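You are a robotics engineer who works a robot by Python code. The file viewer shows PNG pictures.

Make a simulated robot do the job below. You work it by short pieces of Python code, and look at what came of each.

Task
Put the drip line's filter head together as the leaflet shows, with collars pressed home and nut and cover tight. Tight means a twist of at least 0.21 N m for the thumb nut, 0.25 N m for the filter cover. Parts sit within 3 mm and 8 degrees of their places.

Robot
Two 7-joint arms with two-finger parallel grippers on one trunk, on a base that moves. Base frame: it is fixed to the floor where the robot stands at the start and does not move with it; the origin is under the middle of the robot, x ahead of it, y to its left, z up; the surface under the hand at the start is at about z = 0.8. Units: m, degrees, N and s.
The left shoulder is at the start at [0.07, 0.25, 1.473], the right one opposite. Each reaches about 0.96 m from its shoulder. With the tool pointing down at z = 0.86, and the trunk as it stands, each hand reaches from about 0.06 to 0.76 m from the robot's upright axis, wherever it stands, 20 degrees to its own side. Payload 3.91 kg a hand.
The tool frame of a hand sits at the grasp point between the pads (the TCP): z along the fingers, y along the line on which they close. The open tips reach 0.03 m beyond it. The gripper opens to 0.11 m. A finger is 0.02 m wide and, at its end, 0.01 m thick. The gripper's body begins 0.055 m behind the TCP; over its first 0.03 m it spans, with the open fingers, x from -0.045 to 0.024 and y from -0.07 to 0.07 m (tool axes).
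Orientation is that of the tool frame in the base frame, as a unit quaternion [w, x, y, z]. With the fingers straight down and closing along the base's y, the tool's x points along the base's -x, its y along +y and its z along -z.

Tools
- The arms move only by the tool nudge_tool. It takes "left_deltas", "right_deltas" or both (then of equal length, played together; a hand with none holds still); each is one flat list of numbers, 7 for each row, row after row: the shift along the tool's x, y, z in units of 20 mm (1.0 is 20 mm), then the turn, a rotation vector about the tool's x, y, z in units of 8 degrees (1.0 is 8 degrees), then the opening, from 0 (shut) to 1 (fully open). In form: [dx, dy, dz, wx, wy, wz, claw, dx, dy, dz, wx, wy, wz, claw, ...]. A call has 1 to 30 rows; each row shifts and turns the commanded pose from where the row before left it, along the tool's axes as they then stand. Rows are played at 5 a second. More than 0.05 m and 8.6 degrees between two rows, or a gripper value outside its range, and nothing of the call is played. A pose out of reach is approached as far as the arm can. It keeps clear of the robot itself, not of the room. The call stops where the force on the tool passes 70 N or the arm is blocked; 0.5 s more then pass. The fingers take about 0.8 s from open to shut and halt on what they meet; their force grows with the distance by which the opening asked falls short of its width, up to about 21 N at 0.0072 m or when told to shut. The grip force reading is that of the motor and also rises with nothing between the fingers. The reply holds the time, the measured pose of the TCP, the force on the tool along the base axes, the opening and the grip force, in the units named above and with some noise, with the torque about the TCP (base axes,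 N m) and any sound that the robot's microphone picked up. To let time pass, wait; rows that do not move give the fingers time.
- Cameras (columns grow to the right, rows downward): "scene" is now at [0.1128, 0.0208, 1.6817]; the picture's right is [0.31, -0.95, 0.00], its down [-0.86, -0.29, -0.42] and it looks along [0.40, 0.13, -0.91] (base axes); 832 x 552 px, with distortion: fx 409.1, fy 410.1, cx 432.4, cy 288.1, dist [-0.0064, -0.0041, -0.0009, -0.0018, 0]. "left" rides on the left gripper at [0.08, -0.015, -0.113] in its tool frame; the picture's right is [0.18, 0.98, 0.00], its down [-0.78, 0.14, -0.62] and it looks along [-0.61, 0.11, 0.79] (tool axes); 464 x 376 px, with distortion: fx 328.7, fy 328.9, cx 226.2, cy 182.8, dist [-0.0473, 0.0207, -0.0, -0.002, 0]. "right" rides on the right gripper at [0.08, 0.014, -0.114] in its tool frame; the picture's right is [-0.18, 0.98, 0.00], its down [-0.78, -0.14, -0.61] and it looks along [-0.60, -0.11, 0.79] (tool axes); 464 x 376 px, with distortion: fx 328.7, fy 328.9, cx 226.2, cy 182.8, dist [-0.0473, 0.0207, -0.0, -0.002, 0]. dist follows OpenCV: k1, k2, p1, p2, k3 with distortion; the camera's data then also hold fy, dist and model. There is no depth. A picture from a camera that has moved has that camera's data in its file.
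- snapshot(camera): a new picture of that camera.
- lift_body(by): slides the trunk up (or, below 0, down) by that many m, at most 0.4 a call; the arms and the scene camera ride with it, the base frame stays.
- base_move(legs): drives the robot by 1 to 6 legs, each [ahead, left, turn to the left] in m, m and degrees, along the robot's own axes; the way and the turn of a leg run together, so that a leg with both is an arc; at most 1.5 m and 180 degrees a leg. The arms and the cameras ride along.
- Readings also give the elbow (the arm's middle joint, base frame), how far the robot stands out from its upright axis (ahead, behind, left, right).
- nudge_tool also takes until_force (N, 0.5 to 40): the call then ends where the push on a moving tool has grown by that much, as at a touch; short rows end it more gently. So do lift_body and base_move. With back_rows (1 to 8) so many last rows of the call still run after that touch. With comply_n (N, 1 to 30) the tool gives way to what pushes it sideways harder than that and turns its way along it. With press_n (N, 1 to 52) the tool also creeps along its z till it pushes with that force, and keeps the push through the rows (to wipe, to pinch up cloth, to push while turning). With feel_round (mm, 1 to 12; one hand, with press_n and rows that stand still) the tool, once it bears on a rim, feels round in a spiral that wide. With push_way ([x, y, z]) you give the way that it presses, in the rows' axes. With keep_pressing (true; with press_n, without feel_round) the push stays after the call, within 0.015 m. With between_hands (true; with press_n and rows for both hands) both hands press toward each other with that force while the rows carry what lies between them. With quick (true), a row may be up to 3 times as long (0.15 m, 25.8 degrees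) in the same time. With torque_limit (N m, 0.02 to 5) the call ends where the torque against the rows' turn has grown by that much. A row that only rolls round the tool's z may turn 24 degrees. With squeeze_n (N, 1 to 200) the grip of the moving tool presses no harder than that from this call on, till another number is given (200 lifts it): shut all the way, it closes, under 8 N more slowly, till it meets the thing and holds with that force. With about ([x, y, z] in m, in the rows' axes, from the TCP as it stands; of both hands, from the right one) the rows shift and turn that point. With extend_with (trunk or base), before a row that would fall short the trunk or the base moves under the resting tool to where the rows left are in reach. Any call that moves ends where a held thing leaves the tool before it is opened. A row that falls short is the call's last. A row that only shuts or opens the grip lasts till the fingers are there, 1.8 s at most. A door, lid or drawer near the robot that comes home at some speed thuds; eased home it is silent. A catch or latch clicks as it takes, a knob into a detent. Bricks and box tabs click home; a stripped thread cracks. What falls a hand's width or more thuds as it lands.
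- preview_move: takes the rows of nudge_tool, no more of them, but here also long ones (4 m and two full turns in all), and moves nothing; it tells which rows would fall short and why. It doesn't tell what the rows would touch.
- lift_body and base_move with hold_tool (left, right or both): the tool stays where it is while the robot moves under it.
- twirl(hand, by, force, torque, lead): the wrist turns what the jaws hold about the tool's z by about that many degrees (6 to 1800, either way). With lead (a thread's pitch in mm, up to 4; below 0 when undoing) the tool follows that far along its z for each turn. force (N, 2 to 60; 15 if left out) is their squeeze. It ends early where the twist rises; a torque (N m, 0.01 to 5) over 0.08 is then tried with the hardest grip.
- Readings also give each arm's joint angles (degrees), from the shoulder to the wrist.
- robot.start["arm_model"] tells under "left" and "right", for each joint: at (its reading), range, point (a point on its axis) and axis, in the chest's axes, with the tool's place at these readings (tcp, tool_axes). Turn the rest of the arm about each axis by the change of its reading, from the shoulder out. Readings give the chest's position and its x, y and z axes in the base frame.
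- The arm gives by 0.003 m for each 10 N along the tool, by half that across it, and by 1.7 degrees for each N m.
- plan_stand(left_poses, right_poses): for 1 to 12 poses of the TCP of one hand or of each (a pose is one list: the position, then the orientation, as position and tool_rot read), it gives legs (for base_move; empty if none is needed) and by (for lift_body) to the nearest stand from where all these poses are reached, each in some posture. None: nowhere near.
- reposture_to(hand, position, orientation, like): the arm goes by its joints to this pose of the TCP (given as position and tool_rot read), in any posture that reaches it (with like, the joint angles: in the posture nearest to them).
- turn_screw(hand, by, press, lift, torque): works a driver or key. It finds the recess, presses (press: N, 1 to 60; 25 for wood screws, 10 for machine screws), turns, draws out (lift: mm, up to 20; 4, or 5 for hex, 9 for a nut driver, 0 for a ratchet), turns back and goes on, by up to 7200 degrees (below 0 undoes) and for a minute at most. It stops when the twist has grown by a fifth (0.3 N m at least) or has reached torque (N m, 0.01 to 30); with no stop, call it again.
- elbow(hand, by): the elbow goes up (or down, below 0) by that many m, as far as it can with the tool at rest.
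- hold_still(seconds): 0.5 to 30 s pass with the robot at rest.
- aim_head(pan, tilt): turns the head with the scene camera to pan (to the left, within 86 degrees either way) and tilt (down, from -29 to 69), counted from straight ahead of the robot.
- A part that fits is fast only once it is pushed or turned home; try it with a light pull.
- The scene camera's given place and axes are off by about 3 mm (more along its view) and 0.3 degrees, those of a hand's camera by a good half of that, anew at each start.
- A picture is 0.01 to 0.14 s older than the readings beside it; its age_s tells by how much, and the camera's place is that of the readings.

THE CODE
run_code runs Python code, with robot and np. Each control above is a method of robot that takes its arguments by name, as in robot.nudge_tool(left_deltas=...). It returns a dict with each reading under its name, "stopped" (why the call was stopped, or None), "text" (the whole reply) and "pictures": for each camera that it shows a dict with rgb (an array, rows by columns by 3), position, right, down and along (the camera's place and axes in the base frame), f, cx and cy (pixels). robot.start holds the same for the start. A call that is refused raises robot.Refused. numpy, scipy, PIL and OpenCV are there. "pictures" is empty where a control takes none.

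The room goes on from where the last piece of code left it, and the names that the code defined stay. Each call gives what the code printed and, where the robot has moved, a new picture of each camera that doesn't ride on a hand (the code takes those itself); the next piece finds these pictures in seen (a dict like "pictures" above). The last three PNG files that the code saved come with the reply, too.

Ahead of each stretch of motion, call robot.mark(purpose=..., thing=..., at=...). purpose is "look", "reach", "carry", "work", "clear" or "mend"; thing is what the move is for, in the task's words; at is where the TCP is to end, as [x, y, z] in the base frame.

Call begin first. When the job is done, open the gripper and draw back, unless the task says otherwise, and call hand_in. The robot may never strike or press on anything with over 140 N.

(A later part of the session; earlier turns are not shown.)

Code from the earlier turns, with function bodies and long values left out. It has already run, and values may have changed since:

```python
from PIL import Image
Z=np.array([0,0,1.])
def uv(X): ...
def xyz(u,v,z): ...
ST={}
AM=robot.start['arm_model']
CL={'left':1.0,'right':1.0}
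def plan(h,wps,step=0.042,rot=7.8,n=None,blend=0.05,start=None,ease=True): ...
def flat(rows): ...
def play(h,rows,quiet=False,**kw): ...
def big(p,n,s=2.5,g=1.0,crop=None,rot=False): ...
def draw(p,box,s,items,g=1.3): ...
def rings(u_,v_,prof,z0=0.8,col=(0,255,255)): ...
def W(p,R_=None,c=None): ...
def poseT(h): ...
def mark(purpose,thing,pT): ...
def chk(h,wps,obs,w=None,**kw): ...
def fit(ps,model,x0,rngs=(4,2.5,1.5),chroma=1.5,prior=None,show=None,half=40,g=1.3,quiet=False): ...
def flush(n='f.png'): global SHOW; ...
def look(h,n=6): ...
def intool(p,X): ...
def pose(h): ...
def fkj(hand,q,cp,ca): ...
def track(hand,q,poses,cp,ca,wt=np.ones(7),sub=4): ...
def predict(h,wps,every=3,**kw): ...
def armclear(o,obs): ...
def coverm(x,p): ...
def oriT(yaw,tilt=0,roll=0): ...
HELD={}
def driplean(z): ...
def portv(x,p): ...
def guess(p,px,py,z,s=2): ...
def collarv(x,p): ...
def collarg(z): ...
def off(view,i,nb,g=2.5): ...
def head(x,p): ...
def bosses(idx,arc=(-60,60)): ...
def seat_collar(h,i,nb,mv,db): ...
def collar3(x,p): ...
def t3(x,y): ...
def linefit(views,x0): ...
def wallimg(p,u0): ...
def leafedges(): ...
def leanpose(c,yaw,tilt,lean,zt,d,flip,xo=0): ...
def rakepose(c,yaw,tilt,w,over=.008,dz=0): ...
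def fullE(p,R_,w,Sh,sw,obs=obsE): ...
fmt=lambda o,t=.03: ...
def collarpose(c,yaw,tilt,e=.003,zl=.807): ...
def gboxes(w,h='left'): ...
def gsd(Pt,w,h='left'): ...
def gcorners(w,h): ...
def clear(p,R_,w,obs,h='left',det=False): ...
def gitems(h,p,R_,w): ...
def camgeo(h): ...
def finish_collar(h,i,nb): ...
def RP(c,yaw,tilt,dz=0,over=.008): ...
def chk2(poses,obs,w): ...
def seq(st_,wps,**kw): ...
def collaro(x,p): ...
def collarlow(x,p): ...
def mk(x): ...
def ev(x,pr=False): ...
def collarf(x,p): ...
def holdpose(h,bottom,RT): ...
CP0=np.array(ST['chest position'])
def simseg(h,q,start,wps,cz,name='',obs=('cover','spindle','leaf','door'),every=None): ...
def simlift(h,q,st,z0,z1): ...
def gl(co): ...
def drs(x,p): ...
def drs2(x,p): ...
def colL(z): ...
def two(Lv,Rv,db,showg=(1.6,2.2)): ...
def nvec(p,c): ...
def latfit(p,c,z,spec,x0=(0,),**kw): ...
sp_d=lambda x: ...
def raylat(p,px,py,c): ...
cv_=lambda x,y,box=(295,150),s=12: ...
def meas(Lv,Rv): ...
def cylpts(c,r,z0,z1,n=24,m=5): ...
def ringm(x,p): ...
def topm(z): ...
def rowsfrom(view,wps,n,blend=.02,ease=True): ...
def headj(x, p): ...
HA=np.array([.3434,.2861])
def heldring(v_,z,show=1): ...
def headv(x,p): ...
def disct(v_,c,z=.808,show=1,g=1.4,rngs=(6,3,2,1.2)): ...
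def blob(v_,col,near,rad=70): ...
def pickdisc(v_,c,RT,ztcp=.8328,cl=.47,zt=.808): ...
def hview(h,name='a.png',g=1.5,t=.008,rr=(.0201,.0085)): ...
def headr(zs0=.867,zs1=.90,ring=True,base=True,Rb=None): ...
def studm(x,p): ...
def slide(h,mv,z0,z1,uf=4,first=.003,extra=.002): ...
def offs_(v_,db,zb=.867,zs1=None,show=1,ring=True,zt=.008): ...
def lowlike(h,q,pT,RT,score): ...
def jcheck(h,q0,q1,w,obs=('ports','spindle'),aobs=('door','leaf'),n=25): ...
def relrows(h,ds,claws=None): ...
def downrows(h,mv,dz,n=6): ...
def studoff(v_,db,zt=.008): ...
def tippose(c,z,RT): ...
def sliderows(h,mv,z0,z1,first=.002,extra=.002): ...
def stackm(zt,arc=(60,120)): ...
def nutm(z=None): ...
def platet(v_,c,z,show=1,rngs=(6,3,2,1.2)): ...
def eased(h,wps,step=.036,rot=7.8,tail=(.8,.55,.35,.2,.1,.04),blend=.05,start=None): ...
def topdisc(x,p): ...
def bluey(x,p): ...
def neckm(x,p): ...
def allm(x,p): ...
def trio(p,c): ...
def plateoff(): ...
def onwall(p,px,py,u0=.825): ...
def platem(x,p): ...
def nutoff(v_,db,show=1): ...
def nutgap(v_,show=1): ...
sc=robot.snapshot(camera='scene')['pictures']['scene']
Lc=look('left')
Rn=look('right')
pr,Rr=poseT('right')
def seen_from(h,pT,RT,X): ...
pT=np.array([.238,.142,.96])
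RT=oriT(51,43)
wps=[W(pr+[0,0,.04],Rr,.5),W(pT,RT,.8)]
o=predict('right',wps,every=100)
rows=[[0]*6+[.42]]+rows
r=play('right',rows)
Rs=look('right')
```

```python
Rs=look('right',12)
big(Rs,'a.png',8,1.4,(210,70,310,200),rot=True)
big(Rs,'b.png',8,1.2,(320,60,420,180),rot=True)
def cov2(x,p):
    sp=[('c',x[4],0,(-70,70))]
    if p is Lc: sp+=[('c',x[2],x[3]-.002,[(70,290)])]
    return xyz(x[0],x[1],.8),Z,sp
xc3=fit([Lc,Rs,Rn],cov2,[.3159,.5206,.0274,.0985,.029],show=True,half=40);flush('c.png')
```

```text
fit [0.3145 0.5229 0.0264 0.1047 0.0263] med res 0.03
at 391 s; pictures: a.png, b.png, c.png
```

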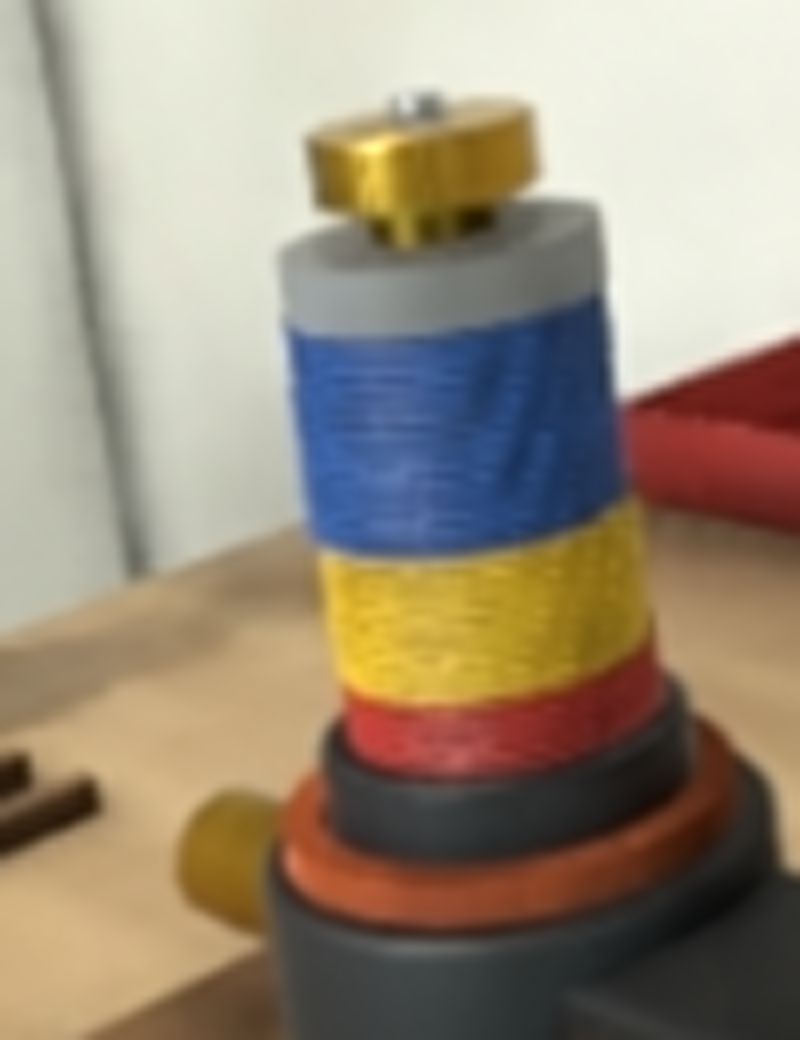

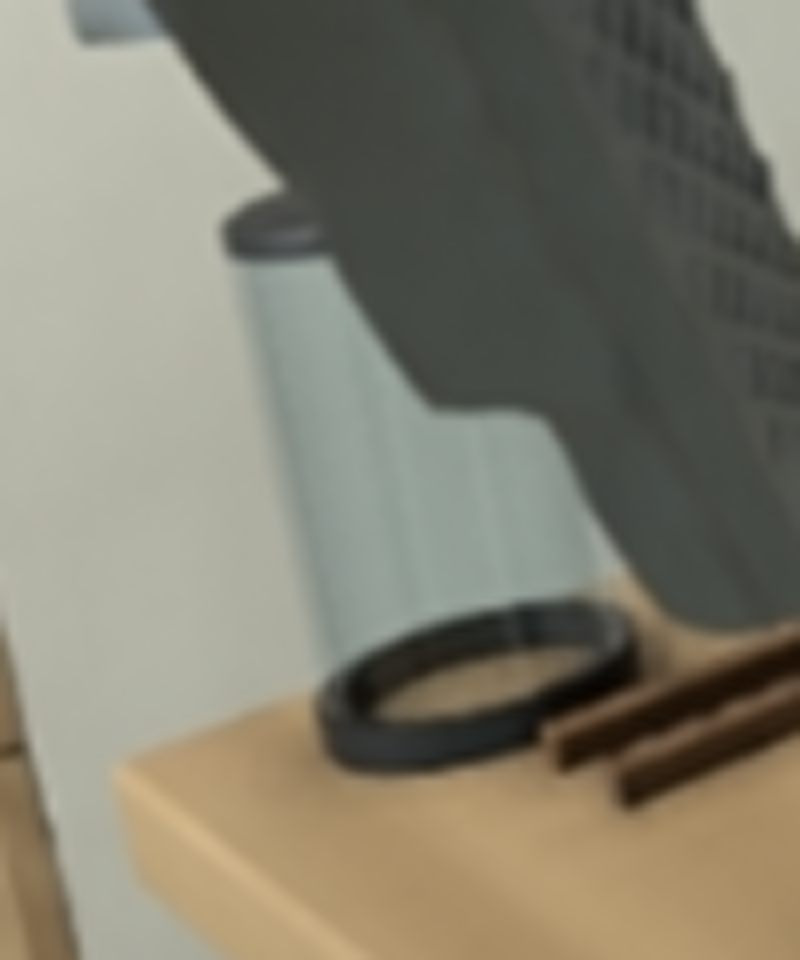

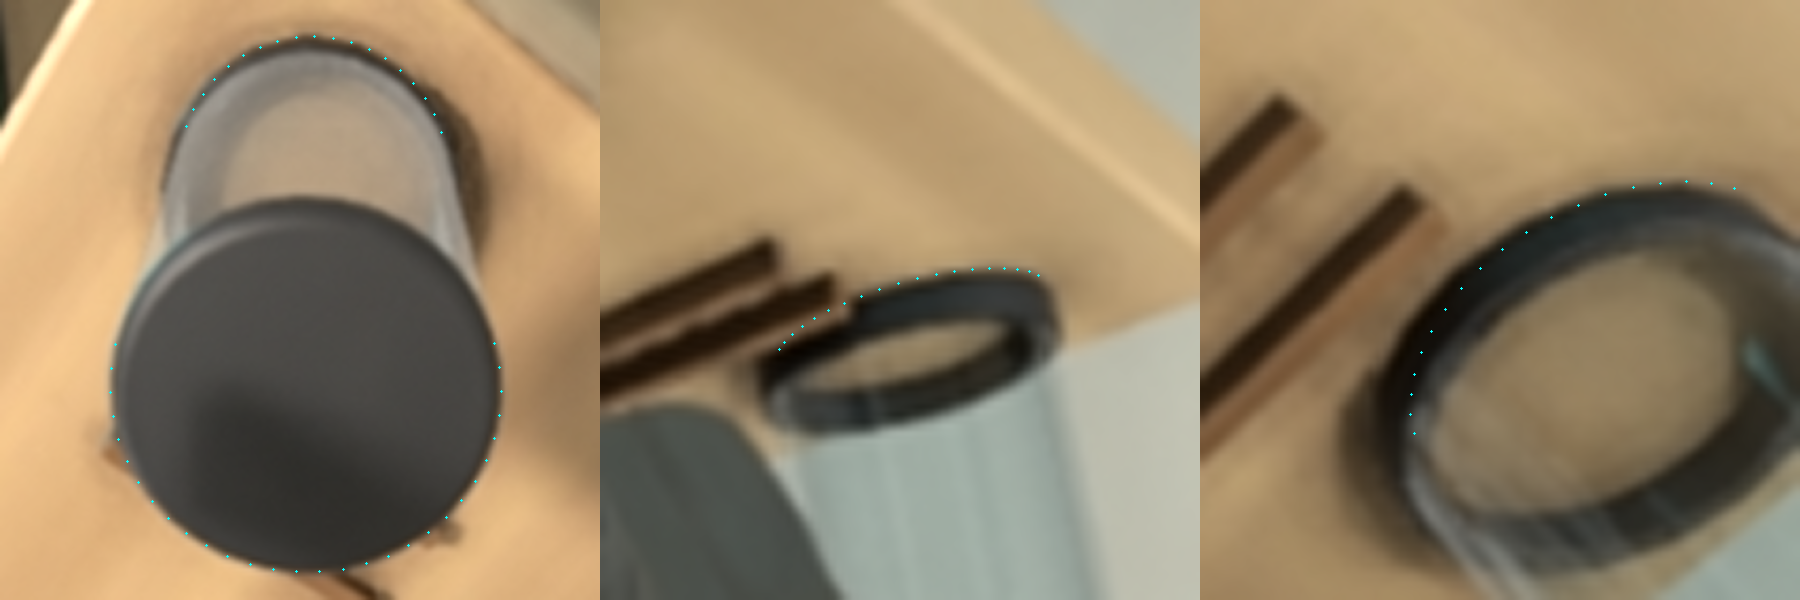

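```python
print(np.array(AM['left']['range']))
cz=ST['chest position'][2];print(CP0,ST['chest position'])
qL=np.array(ST['left_joint angles'])
pl,Rl=poseT('left')
def sim(h,q,start,wps,name,every=None,obs=('stack','leaf')):
    _,ps=plan(h,wps,start=start);o=track(h,q,ps,ST['chest position'],ST['chest axes']);rg=np.array(AM[h]['range'])
    mg=min(np.minimum(a-rg[:,0],rg[:,1]-a).min() for a,_ in o)
    err=np.linalg.norm(fkj(h,o[-1][0],ST['chest position'],ST['chest axes'])[0]-ps[-1][0])
    if every:
        for a,pts in o[::every]: print('   ',np.round(a),np.round(pts[3],3))
    print(name,len(ps),np.round(o[-1][0]),'elbow',np.round(o[-1][1][3],3),'margin %.0f err %.3f'%(mg,err))
    return o[-1][0],(ps[-1][0],ps[-1][1])
cc=np.array([.3159,.5206])
for yg,yp in [(-65,-40),(-65,0),(-65,40),(-65,80)]:
    print('---',yg,yp)
    q,s0=sim('left',qL,pose('left'),[W([*cc,.8865],oriT(yg))],'grip')
    q,s0=sim('left',q,s0,[W([*cc,.96],oriT(yg)),W([.328,.42,1.05],oriT((yg+yp)/2)),W([*HA,1.05],oriT(yp))],'carry')
    q,s0=sim('left',q,s0,[W([*HA,.95],oriT(yp))],'down')
    for k in range(1,6):
        q,s0=sim('left',q,s0,[W([*HA,.95],oriT(yp-60*k))],'turn %d'%(60*k))
it=rings(.3159,.5206,[(.029,0),(.029,.007),(.0274,.0965)])
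Image.fromarray(np.hstack([draw(Rs,(320,60,420,180),7,it,1.2),draw(Rn,(364,100,464,220),7,it,1.2)])).save('a.png')
```

```text
[[ -66.  170.]
 [ -23.  147.]
 [-147.  147.]
 [   2.  144.]
 [-164.  164.]
 [-115.  115.]
 [-172.  172.]]
[-0.0385  0.132   1.1862] [-0.0398, 0.1348, 1.3715]
--- -65 -40
grip 2 [ 27.  74. -72. 119.  52. -62. -13.] elbow [0.107 0.766 1.259] margin 20 err 0.000
carry 10 [  45.   41.  -67.  133.   59. -105.   41.] elbow [0.267 0.639 1.156] margin 7 err 0.000
down 4 [ 37.  42. -73. 125.  47. -94.  35.] elbow [0.236 0.641 1.129] margin 12 err 0.000
turn 60 9 [ 47.  43. -85. 125.  51. -88. -19.] elbow [0.268 0.648 1.168] margin 19 err 0.000
turn 120 9 [ 57.  43. -95. 125.  54. -82. -75.] elbow [0.297 0.648 1.205] margin 19 err 0.000
turn 180 9 [  66.   42. -106.  125.   56.  -76. -130.] elbow [0.324 0.642 1.242] margin 19 err 0.000
turn 240 9 [  96.   25. -142.  125.   62.  -48. -172.] elbow [0.41  0.545 1.396] margin 0 err 0.000
turn 300 9 [ 120.  -18. -147.  137.   46.  -26. -172.] elbow [0.378 0.253 1.545] margin 0 err 0.158
--- -65 0
grip 2 [ 27.  74. -72. 119.  52. -62. -13.] elbow [0.107 0.766 1.259] margin 20 err 0.000
carry 12 [  42.   40.  -63.  133.   58. -107.   79.] elbow [0.259 0.633 1.141] margin 7 err 0.000
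down 4 [ 34.  41. -70. 125.  46. -96.  74.] elbow [0.226 0.637 1.117] margin 10 err 0.000
turn 60 9 [ 45.  43. -81. 125.  50. -89.  19.] elbow [0.26  0.647 1.157] margin 19 err 0.000
turn 120 9 [ 54.  44. -92. 125.  53. -83. -36.] elbow [0.29  0.649 1.195] margin 19 err 0.000
turn 180 9 [  64.   43. -103.  125.   56.  -77.  -92.] elbow [0.317 0.644 1.232] margin 19 err 0.000
turn 240 9 [  73.   40. -113.  125.   58.  -71. -147.] elbow [0.343 0.633 1.271] margin 19 err 0.000
turn 300 9 [ 100.   13. -147.  129.   55.  -43. -172.] elbow [0.433 0.464 1.422] margin 0 err 0.048
--- -65 40
grip 2 [ 27.  74. -72. 119.  52. -62. -13.] elbow [0.107 0.766 1.259] margin 20 err 0.000
carry 17 [  38.   39.  -60.  133.   56. -110.  117.] elbow [0.25  0.626 1.126] margin 5 err 0.000
down 4 [ 31.  40. -66. 125.  45. -98. 112.] elbow [0.215 0.632 1.105] margin 8 err 0.000
turn 60 9 [ 42.  43. -78. 125.  49. -91.  58.] elbow [0.251 0.645 1.146] margin 18 err 0.000
turn 120 9 [ 52.  44. -89. 125.  52. -85.   3.] elbow [0.281 0.649 1.184] margin 19 err 0.000
turn 180 9 [  61.   43. -100.  125.   55.  -79.  -53.] elbow [0.309 0.646 1.221] margin 19 err 0.000
turn 240 9 [  70.   41. -110.  125.   57.  -73. -109.] elbow [0.336 0.637 1.26 ] margin 19 err 0.000
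turn 300 9 [  79.   38. -121.  125.   59.  -66. -164.] elbow [0.362 0.619 1.301] margin 8 err 0.000
--- -65 80
grip 2 [ 27.  74. -72. 119.  52. -62. -13.] elbow [0.107 0.766 1.259] margin 20 err 0.000
carry 22 [  35.   37.  -56.  133.   55. -112.  155.] elbow [0.24  0.617 1.11 ] margin 3 err 0.000
down 4 [  28.   39.  -62.  125.   43. -100.  150.] elbow [0.202 0.625 1.092] margin 5 err 0.000
turn 60 9 [ 39.  42. -75. 125.  48. -93.  96.] elbow [0.241 0.642 1.134] margin 16 err 0.000
turn 120 9 [ 49.  43. -86. 125.  52. -87.  41.] elbow [0.273 0.648 1.173] margin 19 err 0.000
turn 180 9 [ 58.  43. -97. 125.  54. -81. -14.] elbow [0.301 0.647 1.21 ] margin 19 err 0.000
turn 240 9 [  68.   42. -107.  125.   57.  -75.  -70.] elbow [0.328 0.64  1.248] margin 19 err 0.000
turn 300 9 [  77.   39. -118.  125.   59.  -68. -125.] elbow [0.354 0.625 1.289] margin 19 err 0.000
at 391 s; pictures: a.png
```

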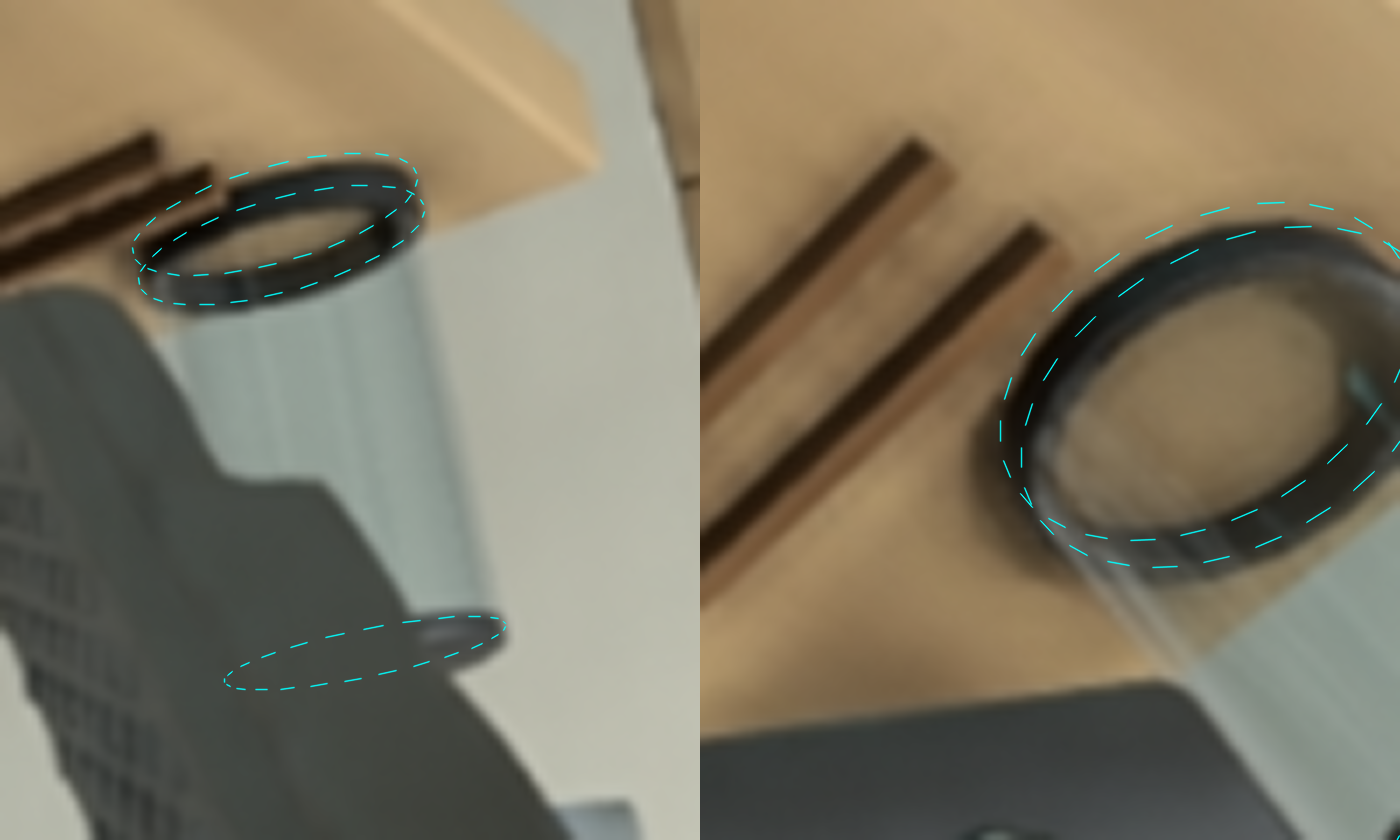

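```python
cc=np.array([.3152,.5217]);RC=oriT(-65)
pg=np.array([*cc,.888])
mark('reach','filter cover',pg)
rows,_=eased('left',[W([*cc,.93],RC,.72),W(pg,RC,.68)],tail=(.7,.45,.25,.1,.04),step=.028,blend=.02)
r=play('left',rows,until_force=8)
Lc2=look('left',10);big(Lc2,'a.png',2.5,1.3)
Rs2=look('right');big(Rs2,'b.png',8,1.2,(320,60,420,180),rot=True)
```

```text
t=395.1 stopped=None
 left uvz=[0.3156 0.5214 0.8875] tilt=0.1 F=[-0.7, 0.0, 0.5] T=[-0.01, 0.0, -0.01] w=0.0761 g=0.1 q=[26.3, 74.0, -71.6, 120.2, 51.1, -62.6, -11.7]
  | left joints allow a turn about the tool's z of: [160.0, -190.0]
at 395 s; pictures: scene, a.png, b.png
```

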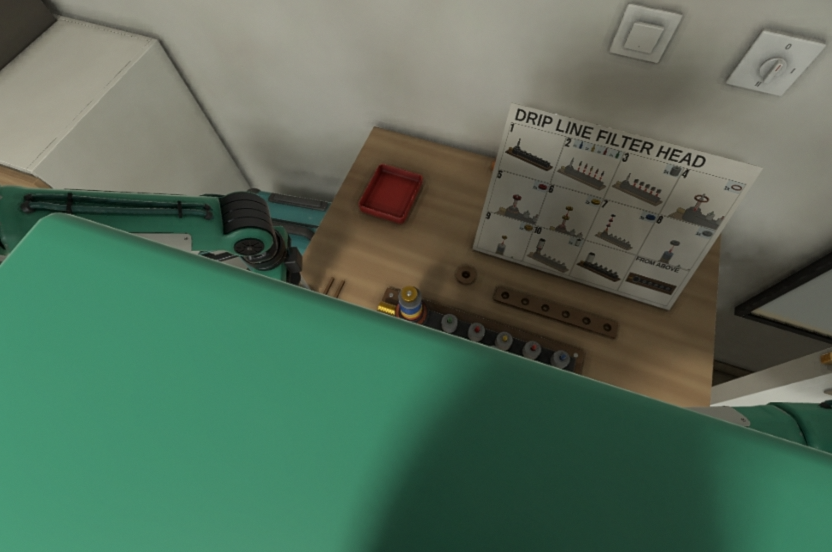

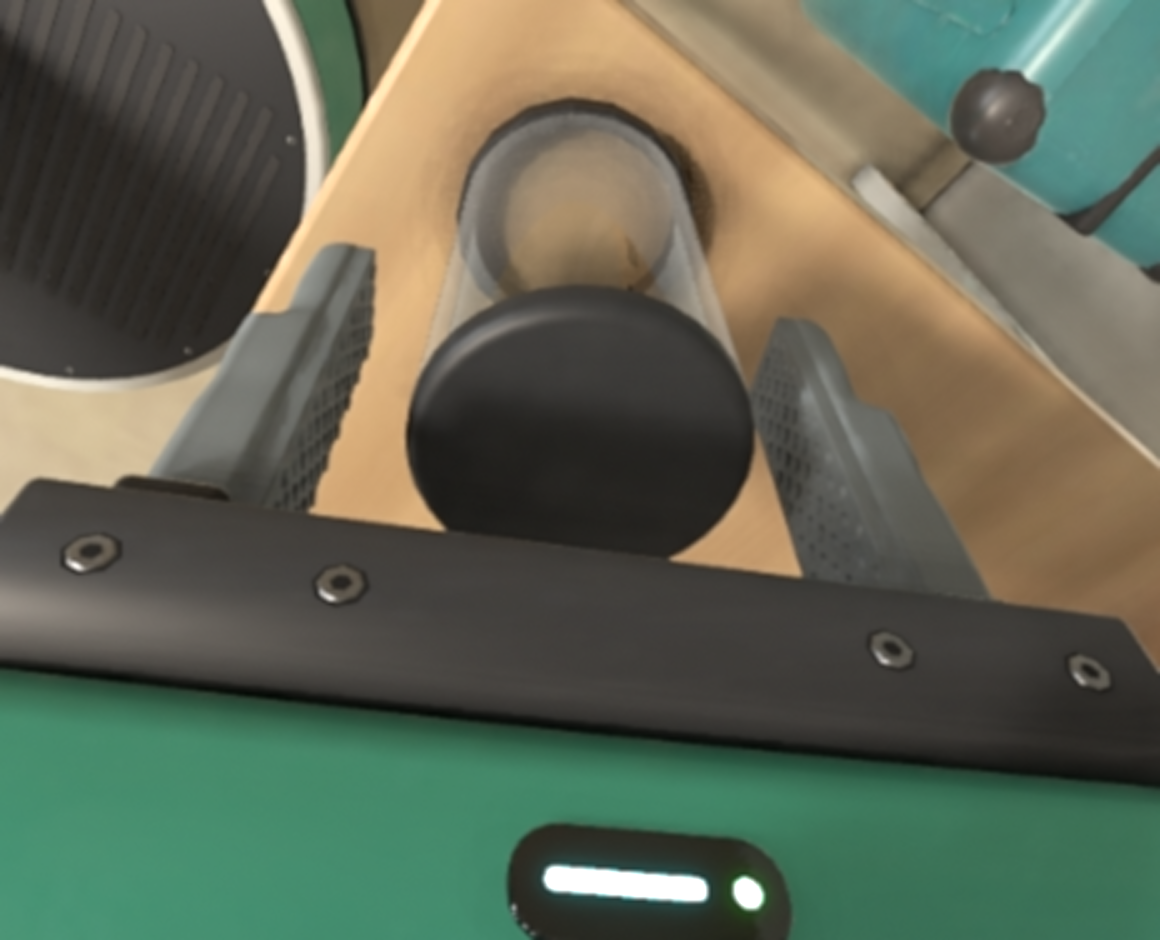

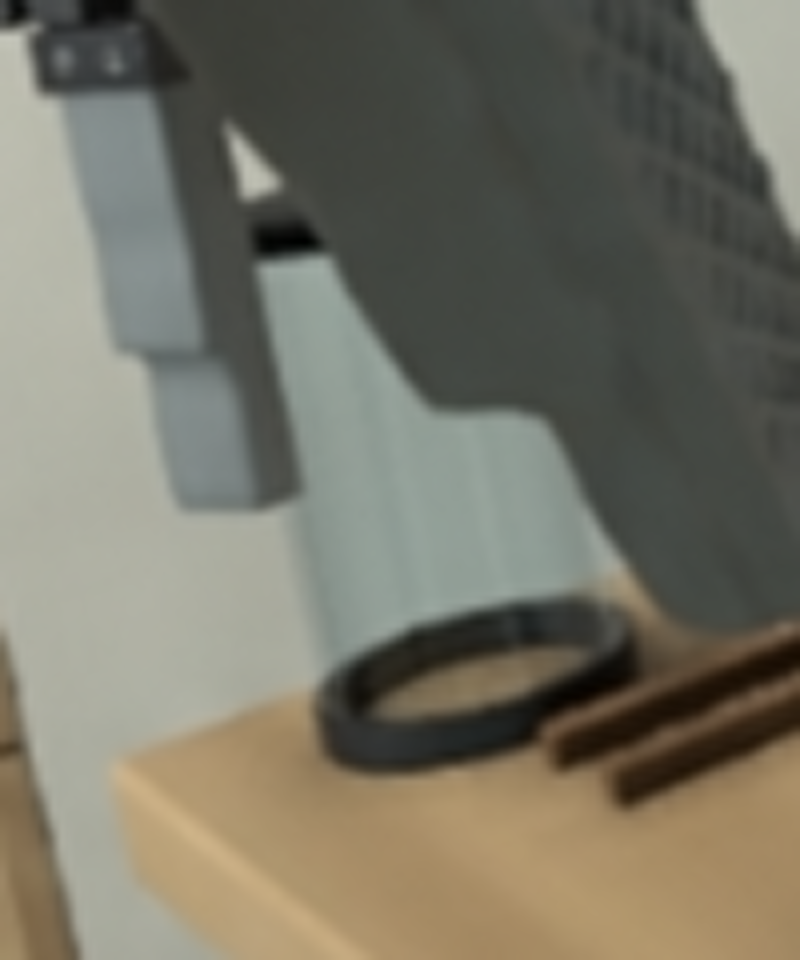

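```python
def cov3(x,p):
    # x: u,v,rtop,H,rring,z0
    arcs=[(75,285)] if p is Lc else [(75,125),(235,285)]
    return xyz(x[0],x[1],.8),Z,[('c',x[4],x[5],(-60,60)),('c',x[2],x[3],arcs),('c',x[2],x[3]-.004,(-50,50))]
xc4=fit([Lc,Lc2],cov3,[.3152,.5217,.0272,.099,.0275,.001],show=True,half=70,prior=[.01,.01,.01,.01,.01,.002]);flush('a.png')
print('in tool',intool(Lc2,xyz(xc4[0],xc4[1],.8)),intool(Lc2,xyz(xc4[0],xc4[1],.8+xc4[3])))
def cov4(x,p):
    arcs=[(75,285)] if p is Lc else [(75,125),(235,285)]
    return xyz(x[0],x[1],.8),Z,[('c',x[2],x[3],arcs)]
xc5=fit([Lc,Lc2],cov4,[.3152,.5217,.0272,.099])
print('in tool',intool(Lc2,xyz(xc5[0],xc5[1],.8)))
```

```text
fit [ 0.3159  0.5207  0.0273  0.097   0.0275 -0.0081] med res 0.02
in tool [-0.0017 -0.0005  0.0874] [-0.0014 -0.0004 -0.0096]
fit [0.3149 0.5223 0.0267 0.1013] med res 0.03
in tool [ 0.0001 -0.0007  0.0874]
at 395 s; pictures: a.png
```

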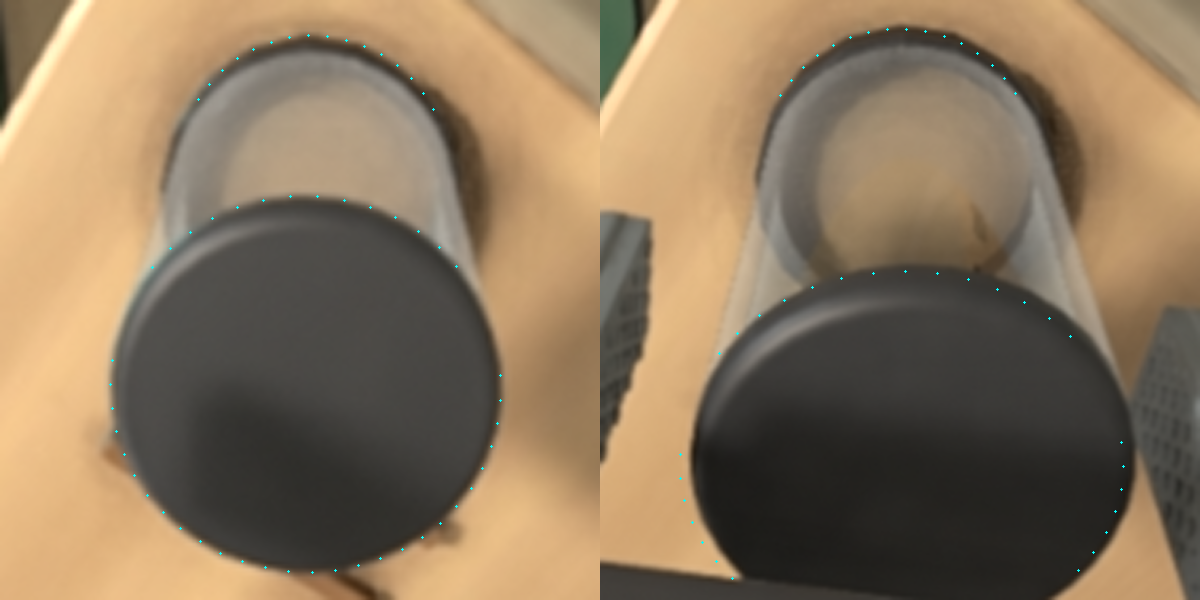

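```python
def covT(rt,t=.004):
    def m(x,p):
        c=p['tp']+p['tR']@np.array([x[0],x[1],x[2]])
        return c,-p['tR'][:,2],[('c',rt,-.001,[(85,125),(235,275)]),('c',rt,-t,(-70,70))]
    return m
for rt in (.0265,.027,.0275):
    xt=fit(Lc2,covT(rt),[0,0,-.012],rngs=(6,4,2.5,1.5),show=True,half=70)
    def bm(x,p): return p['tp']+p['tR']@np.array([x[0],x[1],.0874]),-p['tR'][:,2],[('c',x[2],0,(-70,70))]
xb=fit(Lc2,bm,[0,0,.0285],show=True)
flush('a.png')
```

```text
fit [ 0.0024  0.0002 -0.0141] med res 0.10
fit [ 0.001   0.0005 -0.0122] med res 0.13
fit [-0.0003  0.0008 -0.0103] med res 0.08
fit [-0.0002  0.0007  0.0287] med res 0.05
at 395 s; pictures: a.png
```

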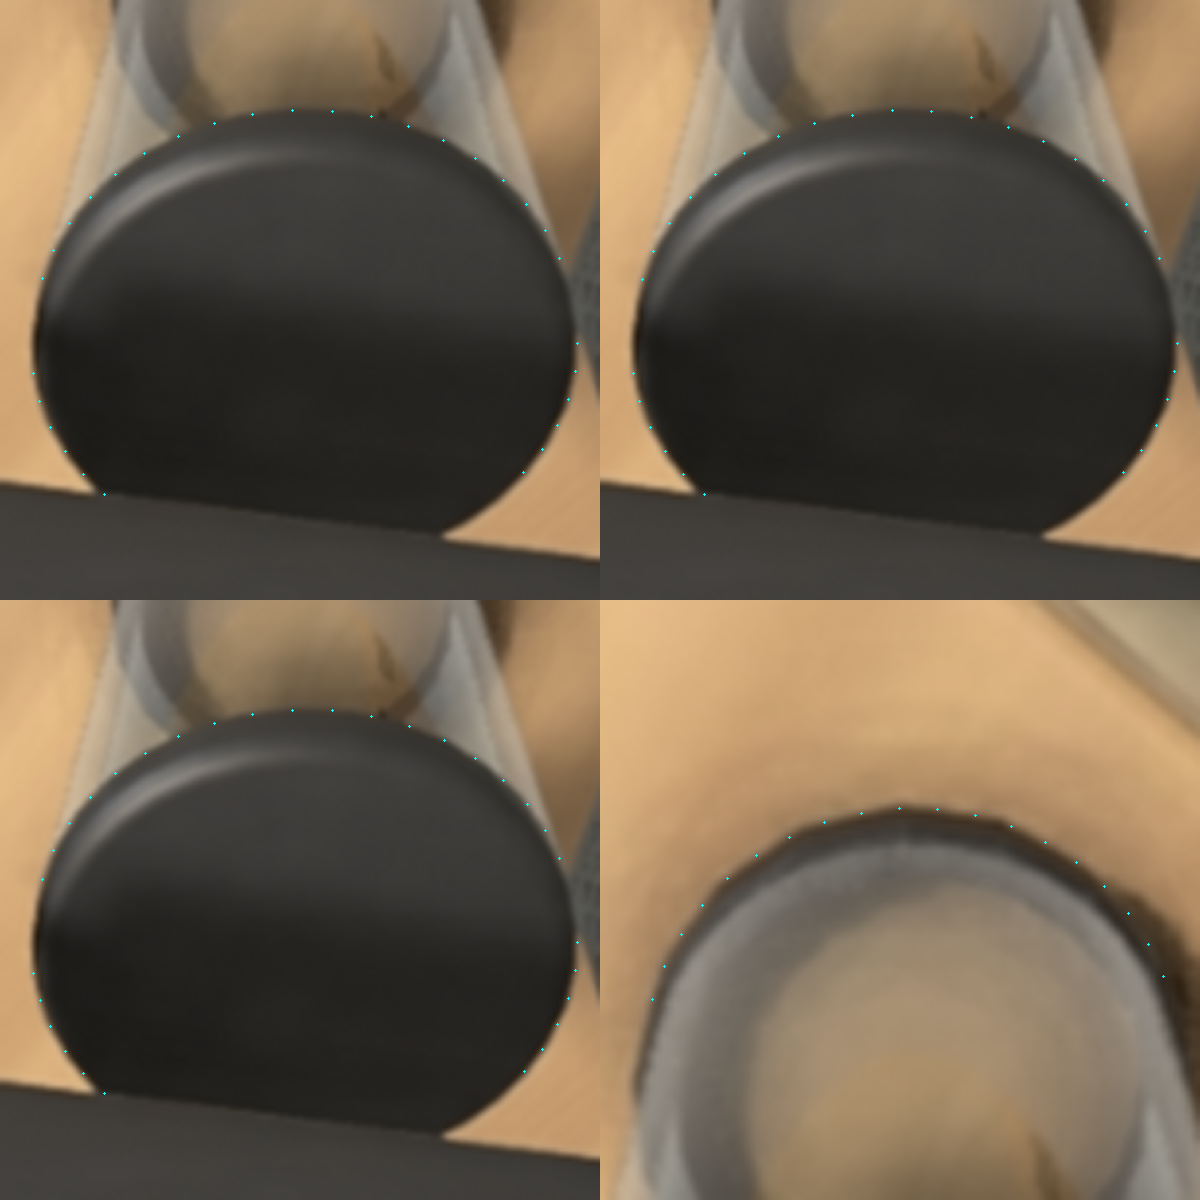

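```python
r=play('left',[[0]*6+[0]],squeeze_n=200)
Lc3=look('left',10);big(Lc3,'b.png',2.5,1.3)
w=r['left_gripper_width']
for rt in (.027,.0275):
    xt=fit(Lc3,covT(rt),[0,0,-.012],rngs=(6,4,2.5,1.5),show=True,half=70)
xb=fit(Lc3,bm,[0,0,.0285],show=True)
flush('a.png')
```

```text
t=396.2 stopped=None
 left uvz=[0.3152 0.5208 0.8878] tilt=0.1 F=[0.0, -1.1, 0.6] T=[0.0, -0.01, 0.01] w=0.0545 g=20.8 q=[26.3, 74.1, -71.6, 120.1, 51.3, -62.4, -11.9]
  | left_mean force: [-0.2, 0.13, 0.1]
  | right_mean force: [0.15, 0.08, 0.08]
  | left joints allow a turn about the tool's z of: [160.0, -190.0]
fit [ 0.0006 -0.0004 -0.0122] med res 0.06
fit [-0.0008 -0.0001 -0.0103] med res 0.02
fit [-0.0006  0.      0.0287] med res 0.06
at 396 s; pictures: scene, b.png, a.png
```

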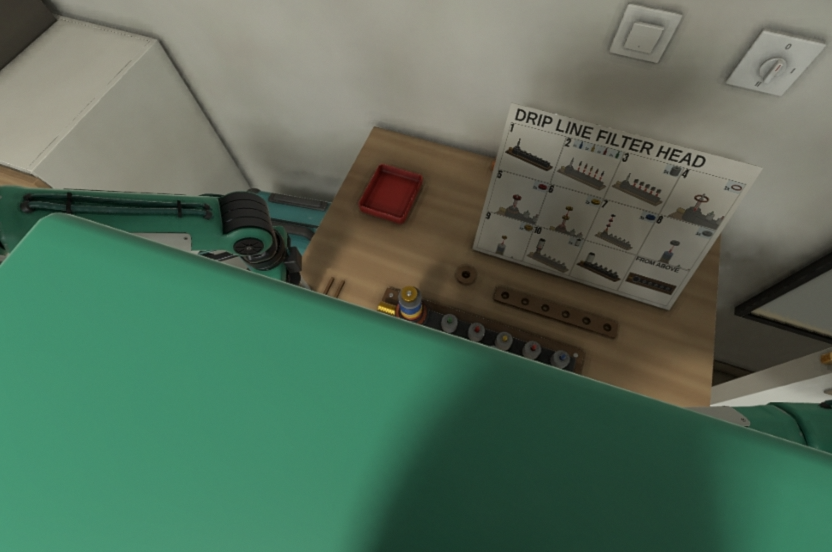

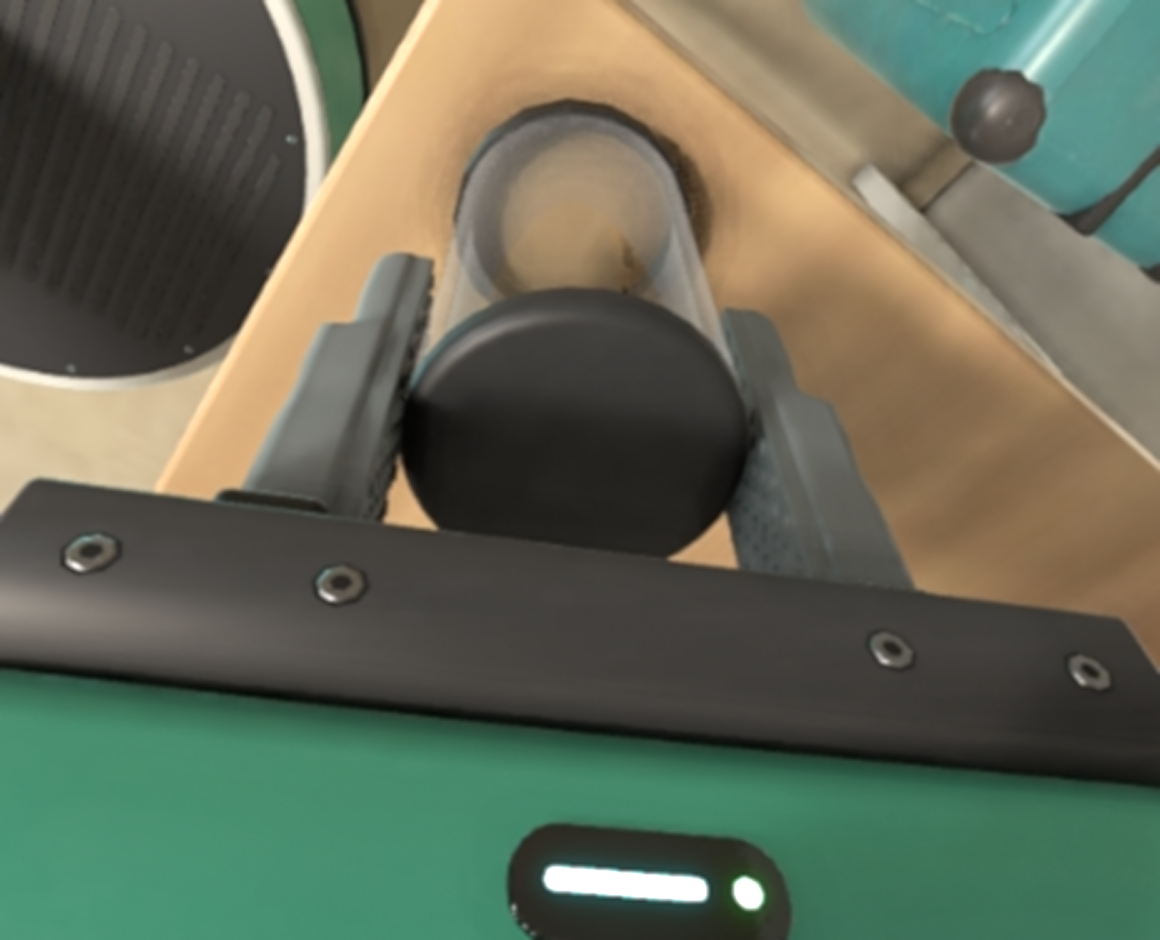

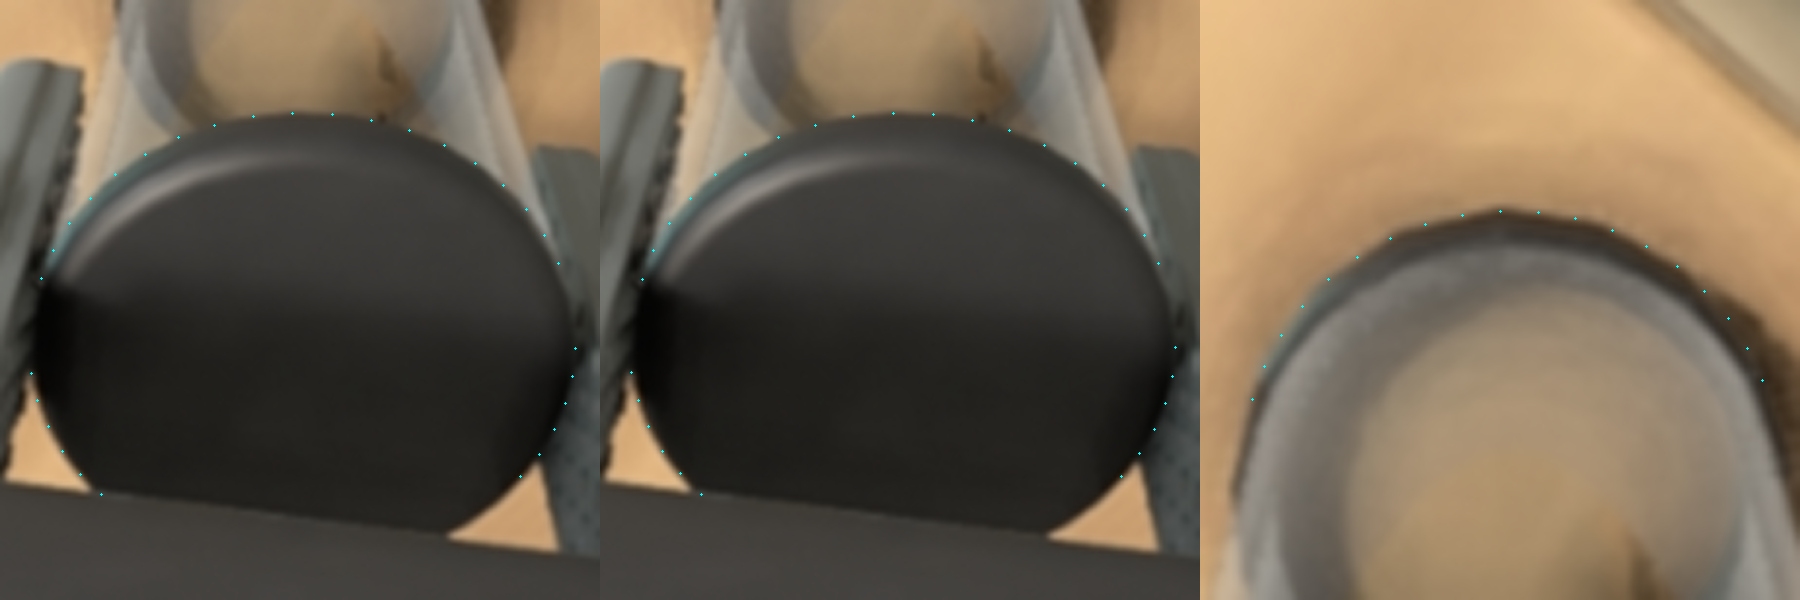

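```python
HELD['left']=np.array([-.0007,0,.0875])
YP=25;RP_=oriT(YP)
pe=holdpose('left',[.343,.286,.955],RP_)
wps=[W([.3175,.505,.95],oriT(-55)),W([.336,.365,pe[2]+.002],oriT(2)),W(pe,RP_)]
rows,ps=eased('left',wps,step=.03,blend=.04)
m=9
for q_,Q_,c_ in ps:
    b=uv(q_+Q_@HELD['left']);rr=np.hypot(*(b[:2]-HA))
    print(np.round(b,4),round(rr,4))
print(robot.preview_move(left_deltas=flat(rows))['text'])
q,s0=sim('left',np.array(ST['left_joint angles']),pose('left'),wps,'carry')
dn=wps+[W([*HA,.95],RP_)]+[W([*HA,.95],oriT(YP-60*k)) for k in range(1,6)]
rw,_=plan('left',dn,step=.1,rot=20)
print(len(rw),robot.preview_move(left_deltas=flat(rw[:30]))['text'])
```

```text
[0.316  0.5162 0.8157] 0.2318
[0.3172 0.5086 0.8437] 0.224
[0.3193 0.4938 0.8675] 0.2091
[0.3218 0.4757 0.882 ] 0.1908
[0.3243 0.4572 0.8945] 0.1722
[0.3268 0.4387 0.907 ] 0.1535
[0.3293 0.4203 0.9195] 0.1349
[0.3318 0.4018 0.932 ] 0.1163
[0.3342 0.383  0.9439] 0.0973
[0.3366 0.3621 0.9522] 0.0763
[0.3388 0.3387 0.956 ] 0.0528
[0.3404 0.3182 0.9558] 0.0322
[0.3416 0.3039 0.9555] 0.0179
[0.3423 0.2948 0.9552] 0.0088
[0.3427 0.2896 0.9551] 0.0036
[0.3429 0.287  0.955 ] 0.0011
[0.343 0.286 0.955] 0.0004
every row is in reach
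carry 13 [  37.   39.  -60.  133.   55. -109.  102.] elbow [0.246 0.626 1.123] margin 6 err 0.000
22 every row is in reach
at 396 s; pictures: scene
```

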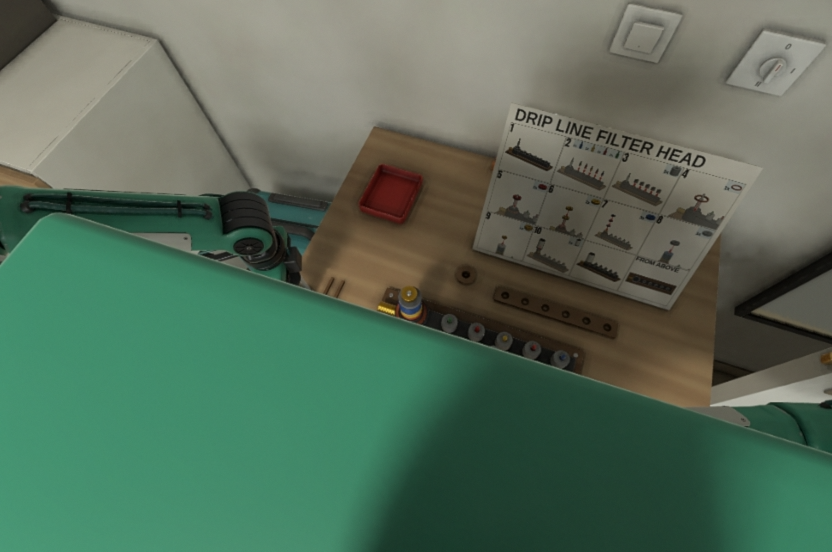

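```python
wps=[W([.3168,.509,.95],oriT(-55)),W([.336,.37,pe[2]+.005],oriT(2)),W(pe,RP_)]
rows,ps=eased('left',wps,step=.03,blend=.04)
mark('carry','filter cover',holdpose('left',[*HA,.864],RP_))
r=play('left',rows)
Lv=look('left',10);Rv=look('right',10)
db=uv(Lv['tp']+Lv['tR']@HELD['left']);print('bottom',db)
it=rings(*HA,[(.0327,.8524),(.0205,.929)],z0=0,col=(255,255,0))+rings(*db[:2],[(.0287,0)],z0=db[2])
Image.fromarray(draw(Lv,(130,0,330,200),5,it,1.3)).save('a.png')
Image.fromarray(draw(Rv,(170,40,350,240),5,it,1.3)[::-1,::-1]).save('b.png')
```

```text
t=400.2 stopped=None
 left uvz=[0.3409 0.2855 1.0433] tilt=0.1 F=[0.2, -0.2, -0.9] T=[0.04, 0.0, -0.01] w=0.0545 g=21.1 q=[47.3, 42.4, -71.2, 133.7, 59.3, -102.0, 107.2]
  | left joints allow a turn about the tool's z of: [290.0, -70.0]
bottom [0.3413 0.285  0.9566]
at 400 s; pictures: scene, a.png, b.png
```

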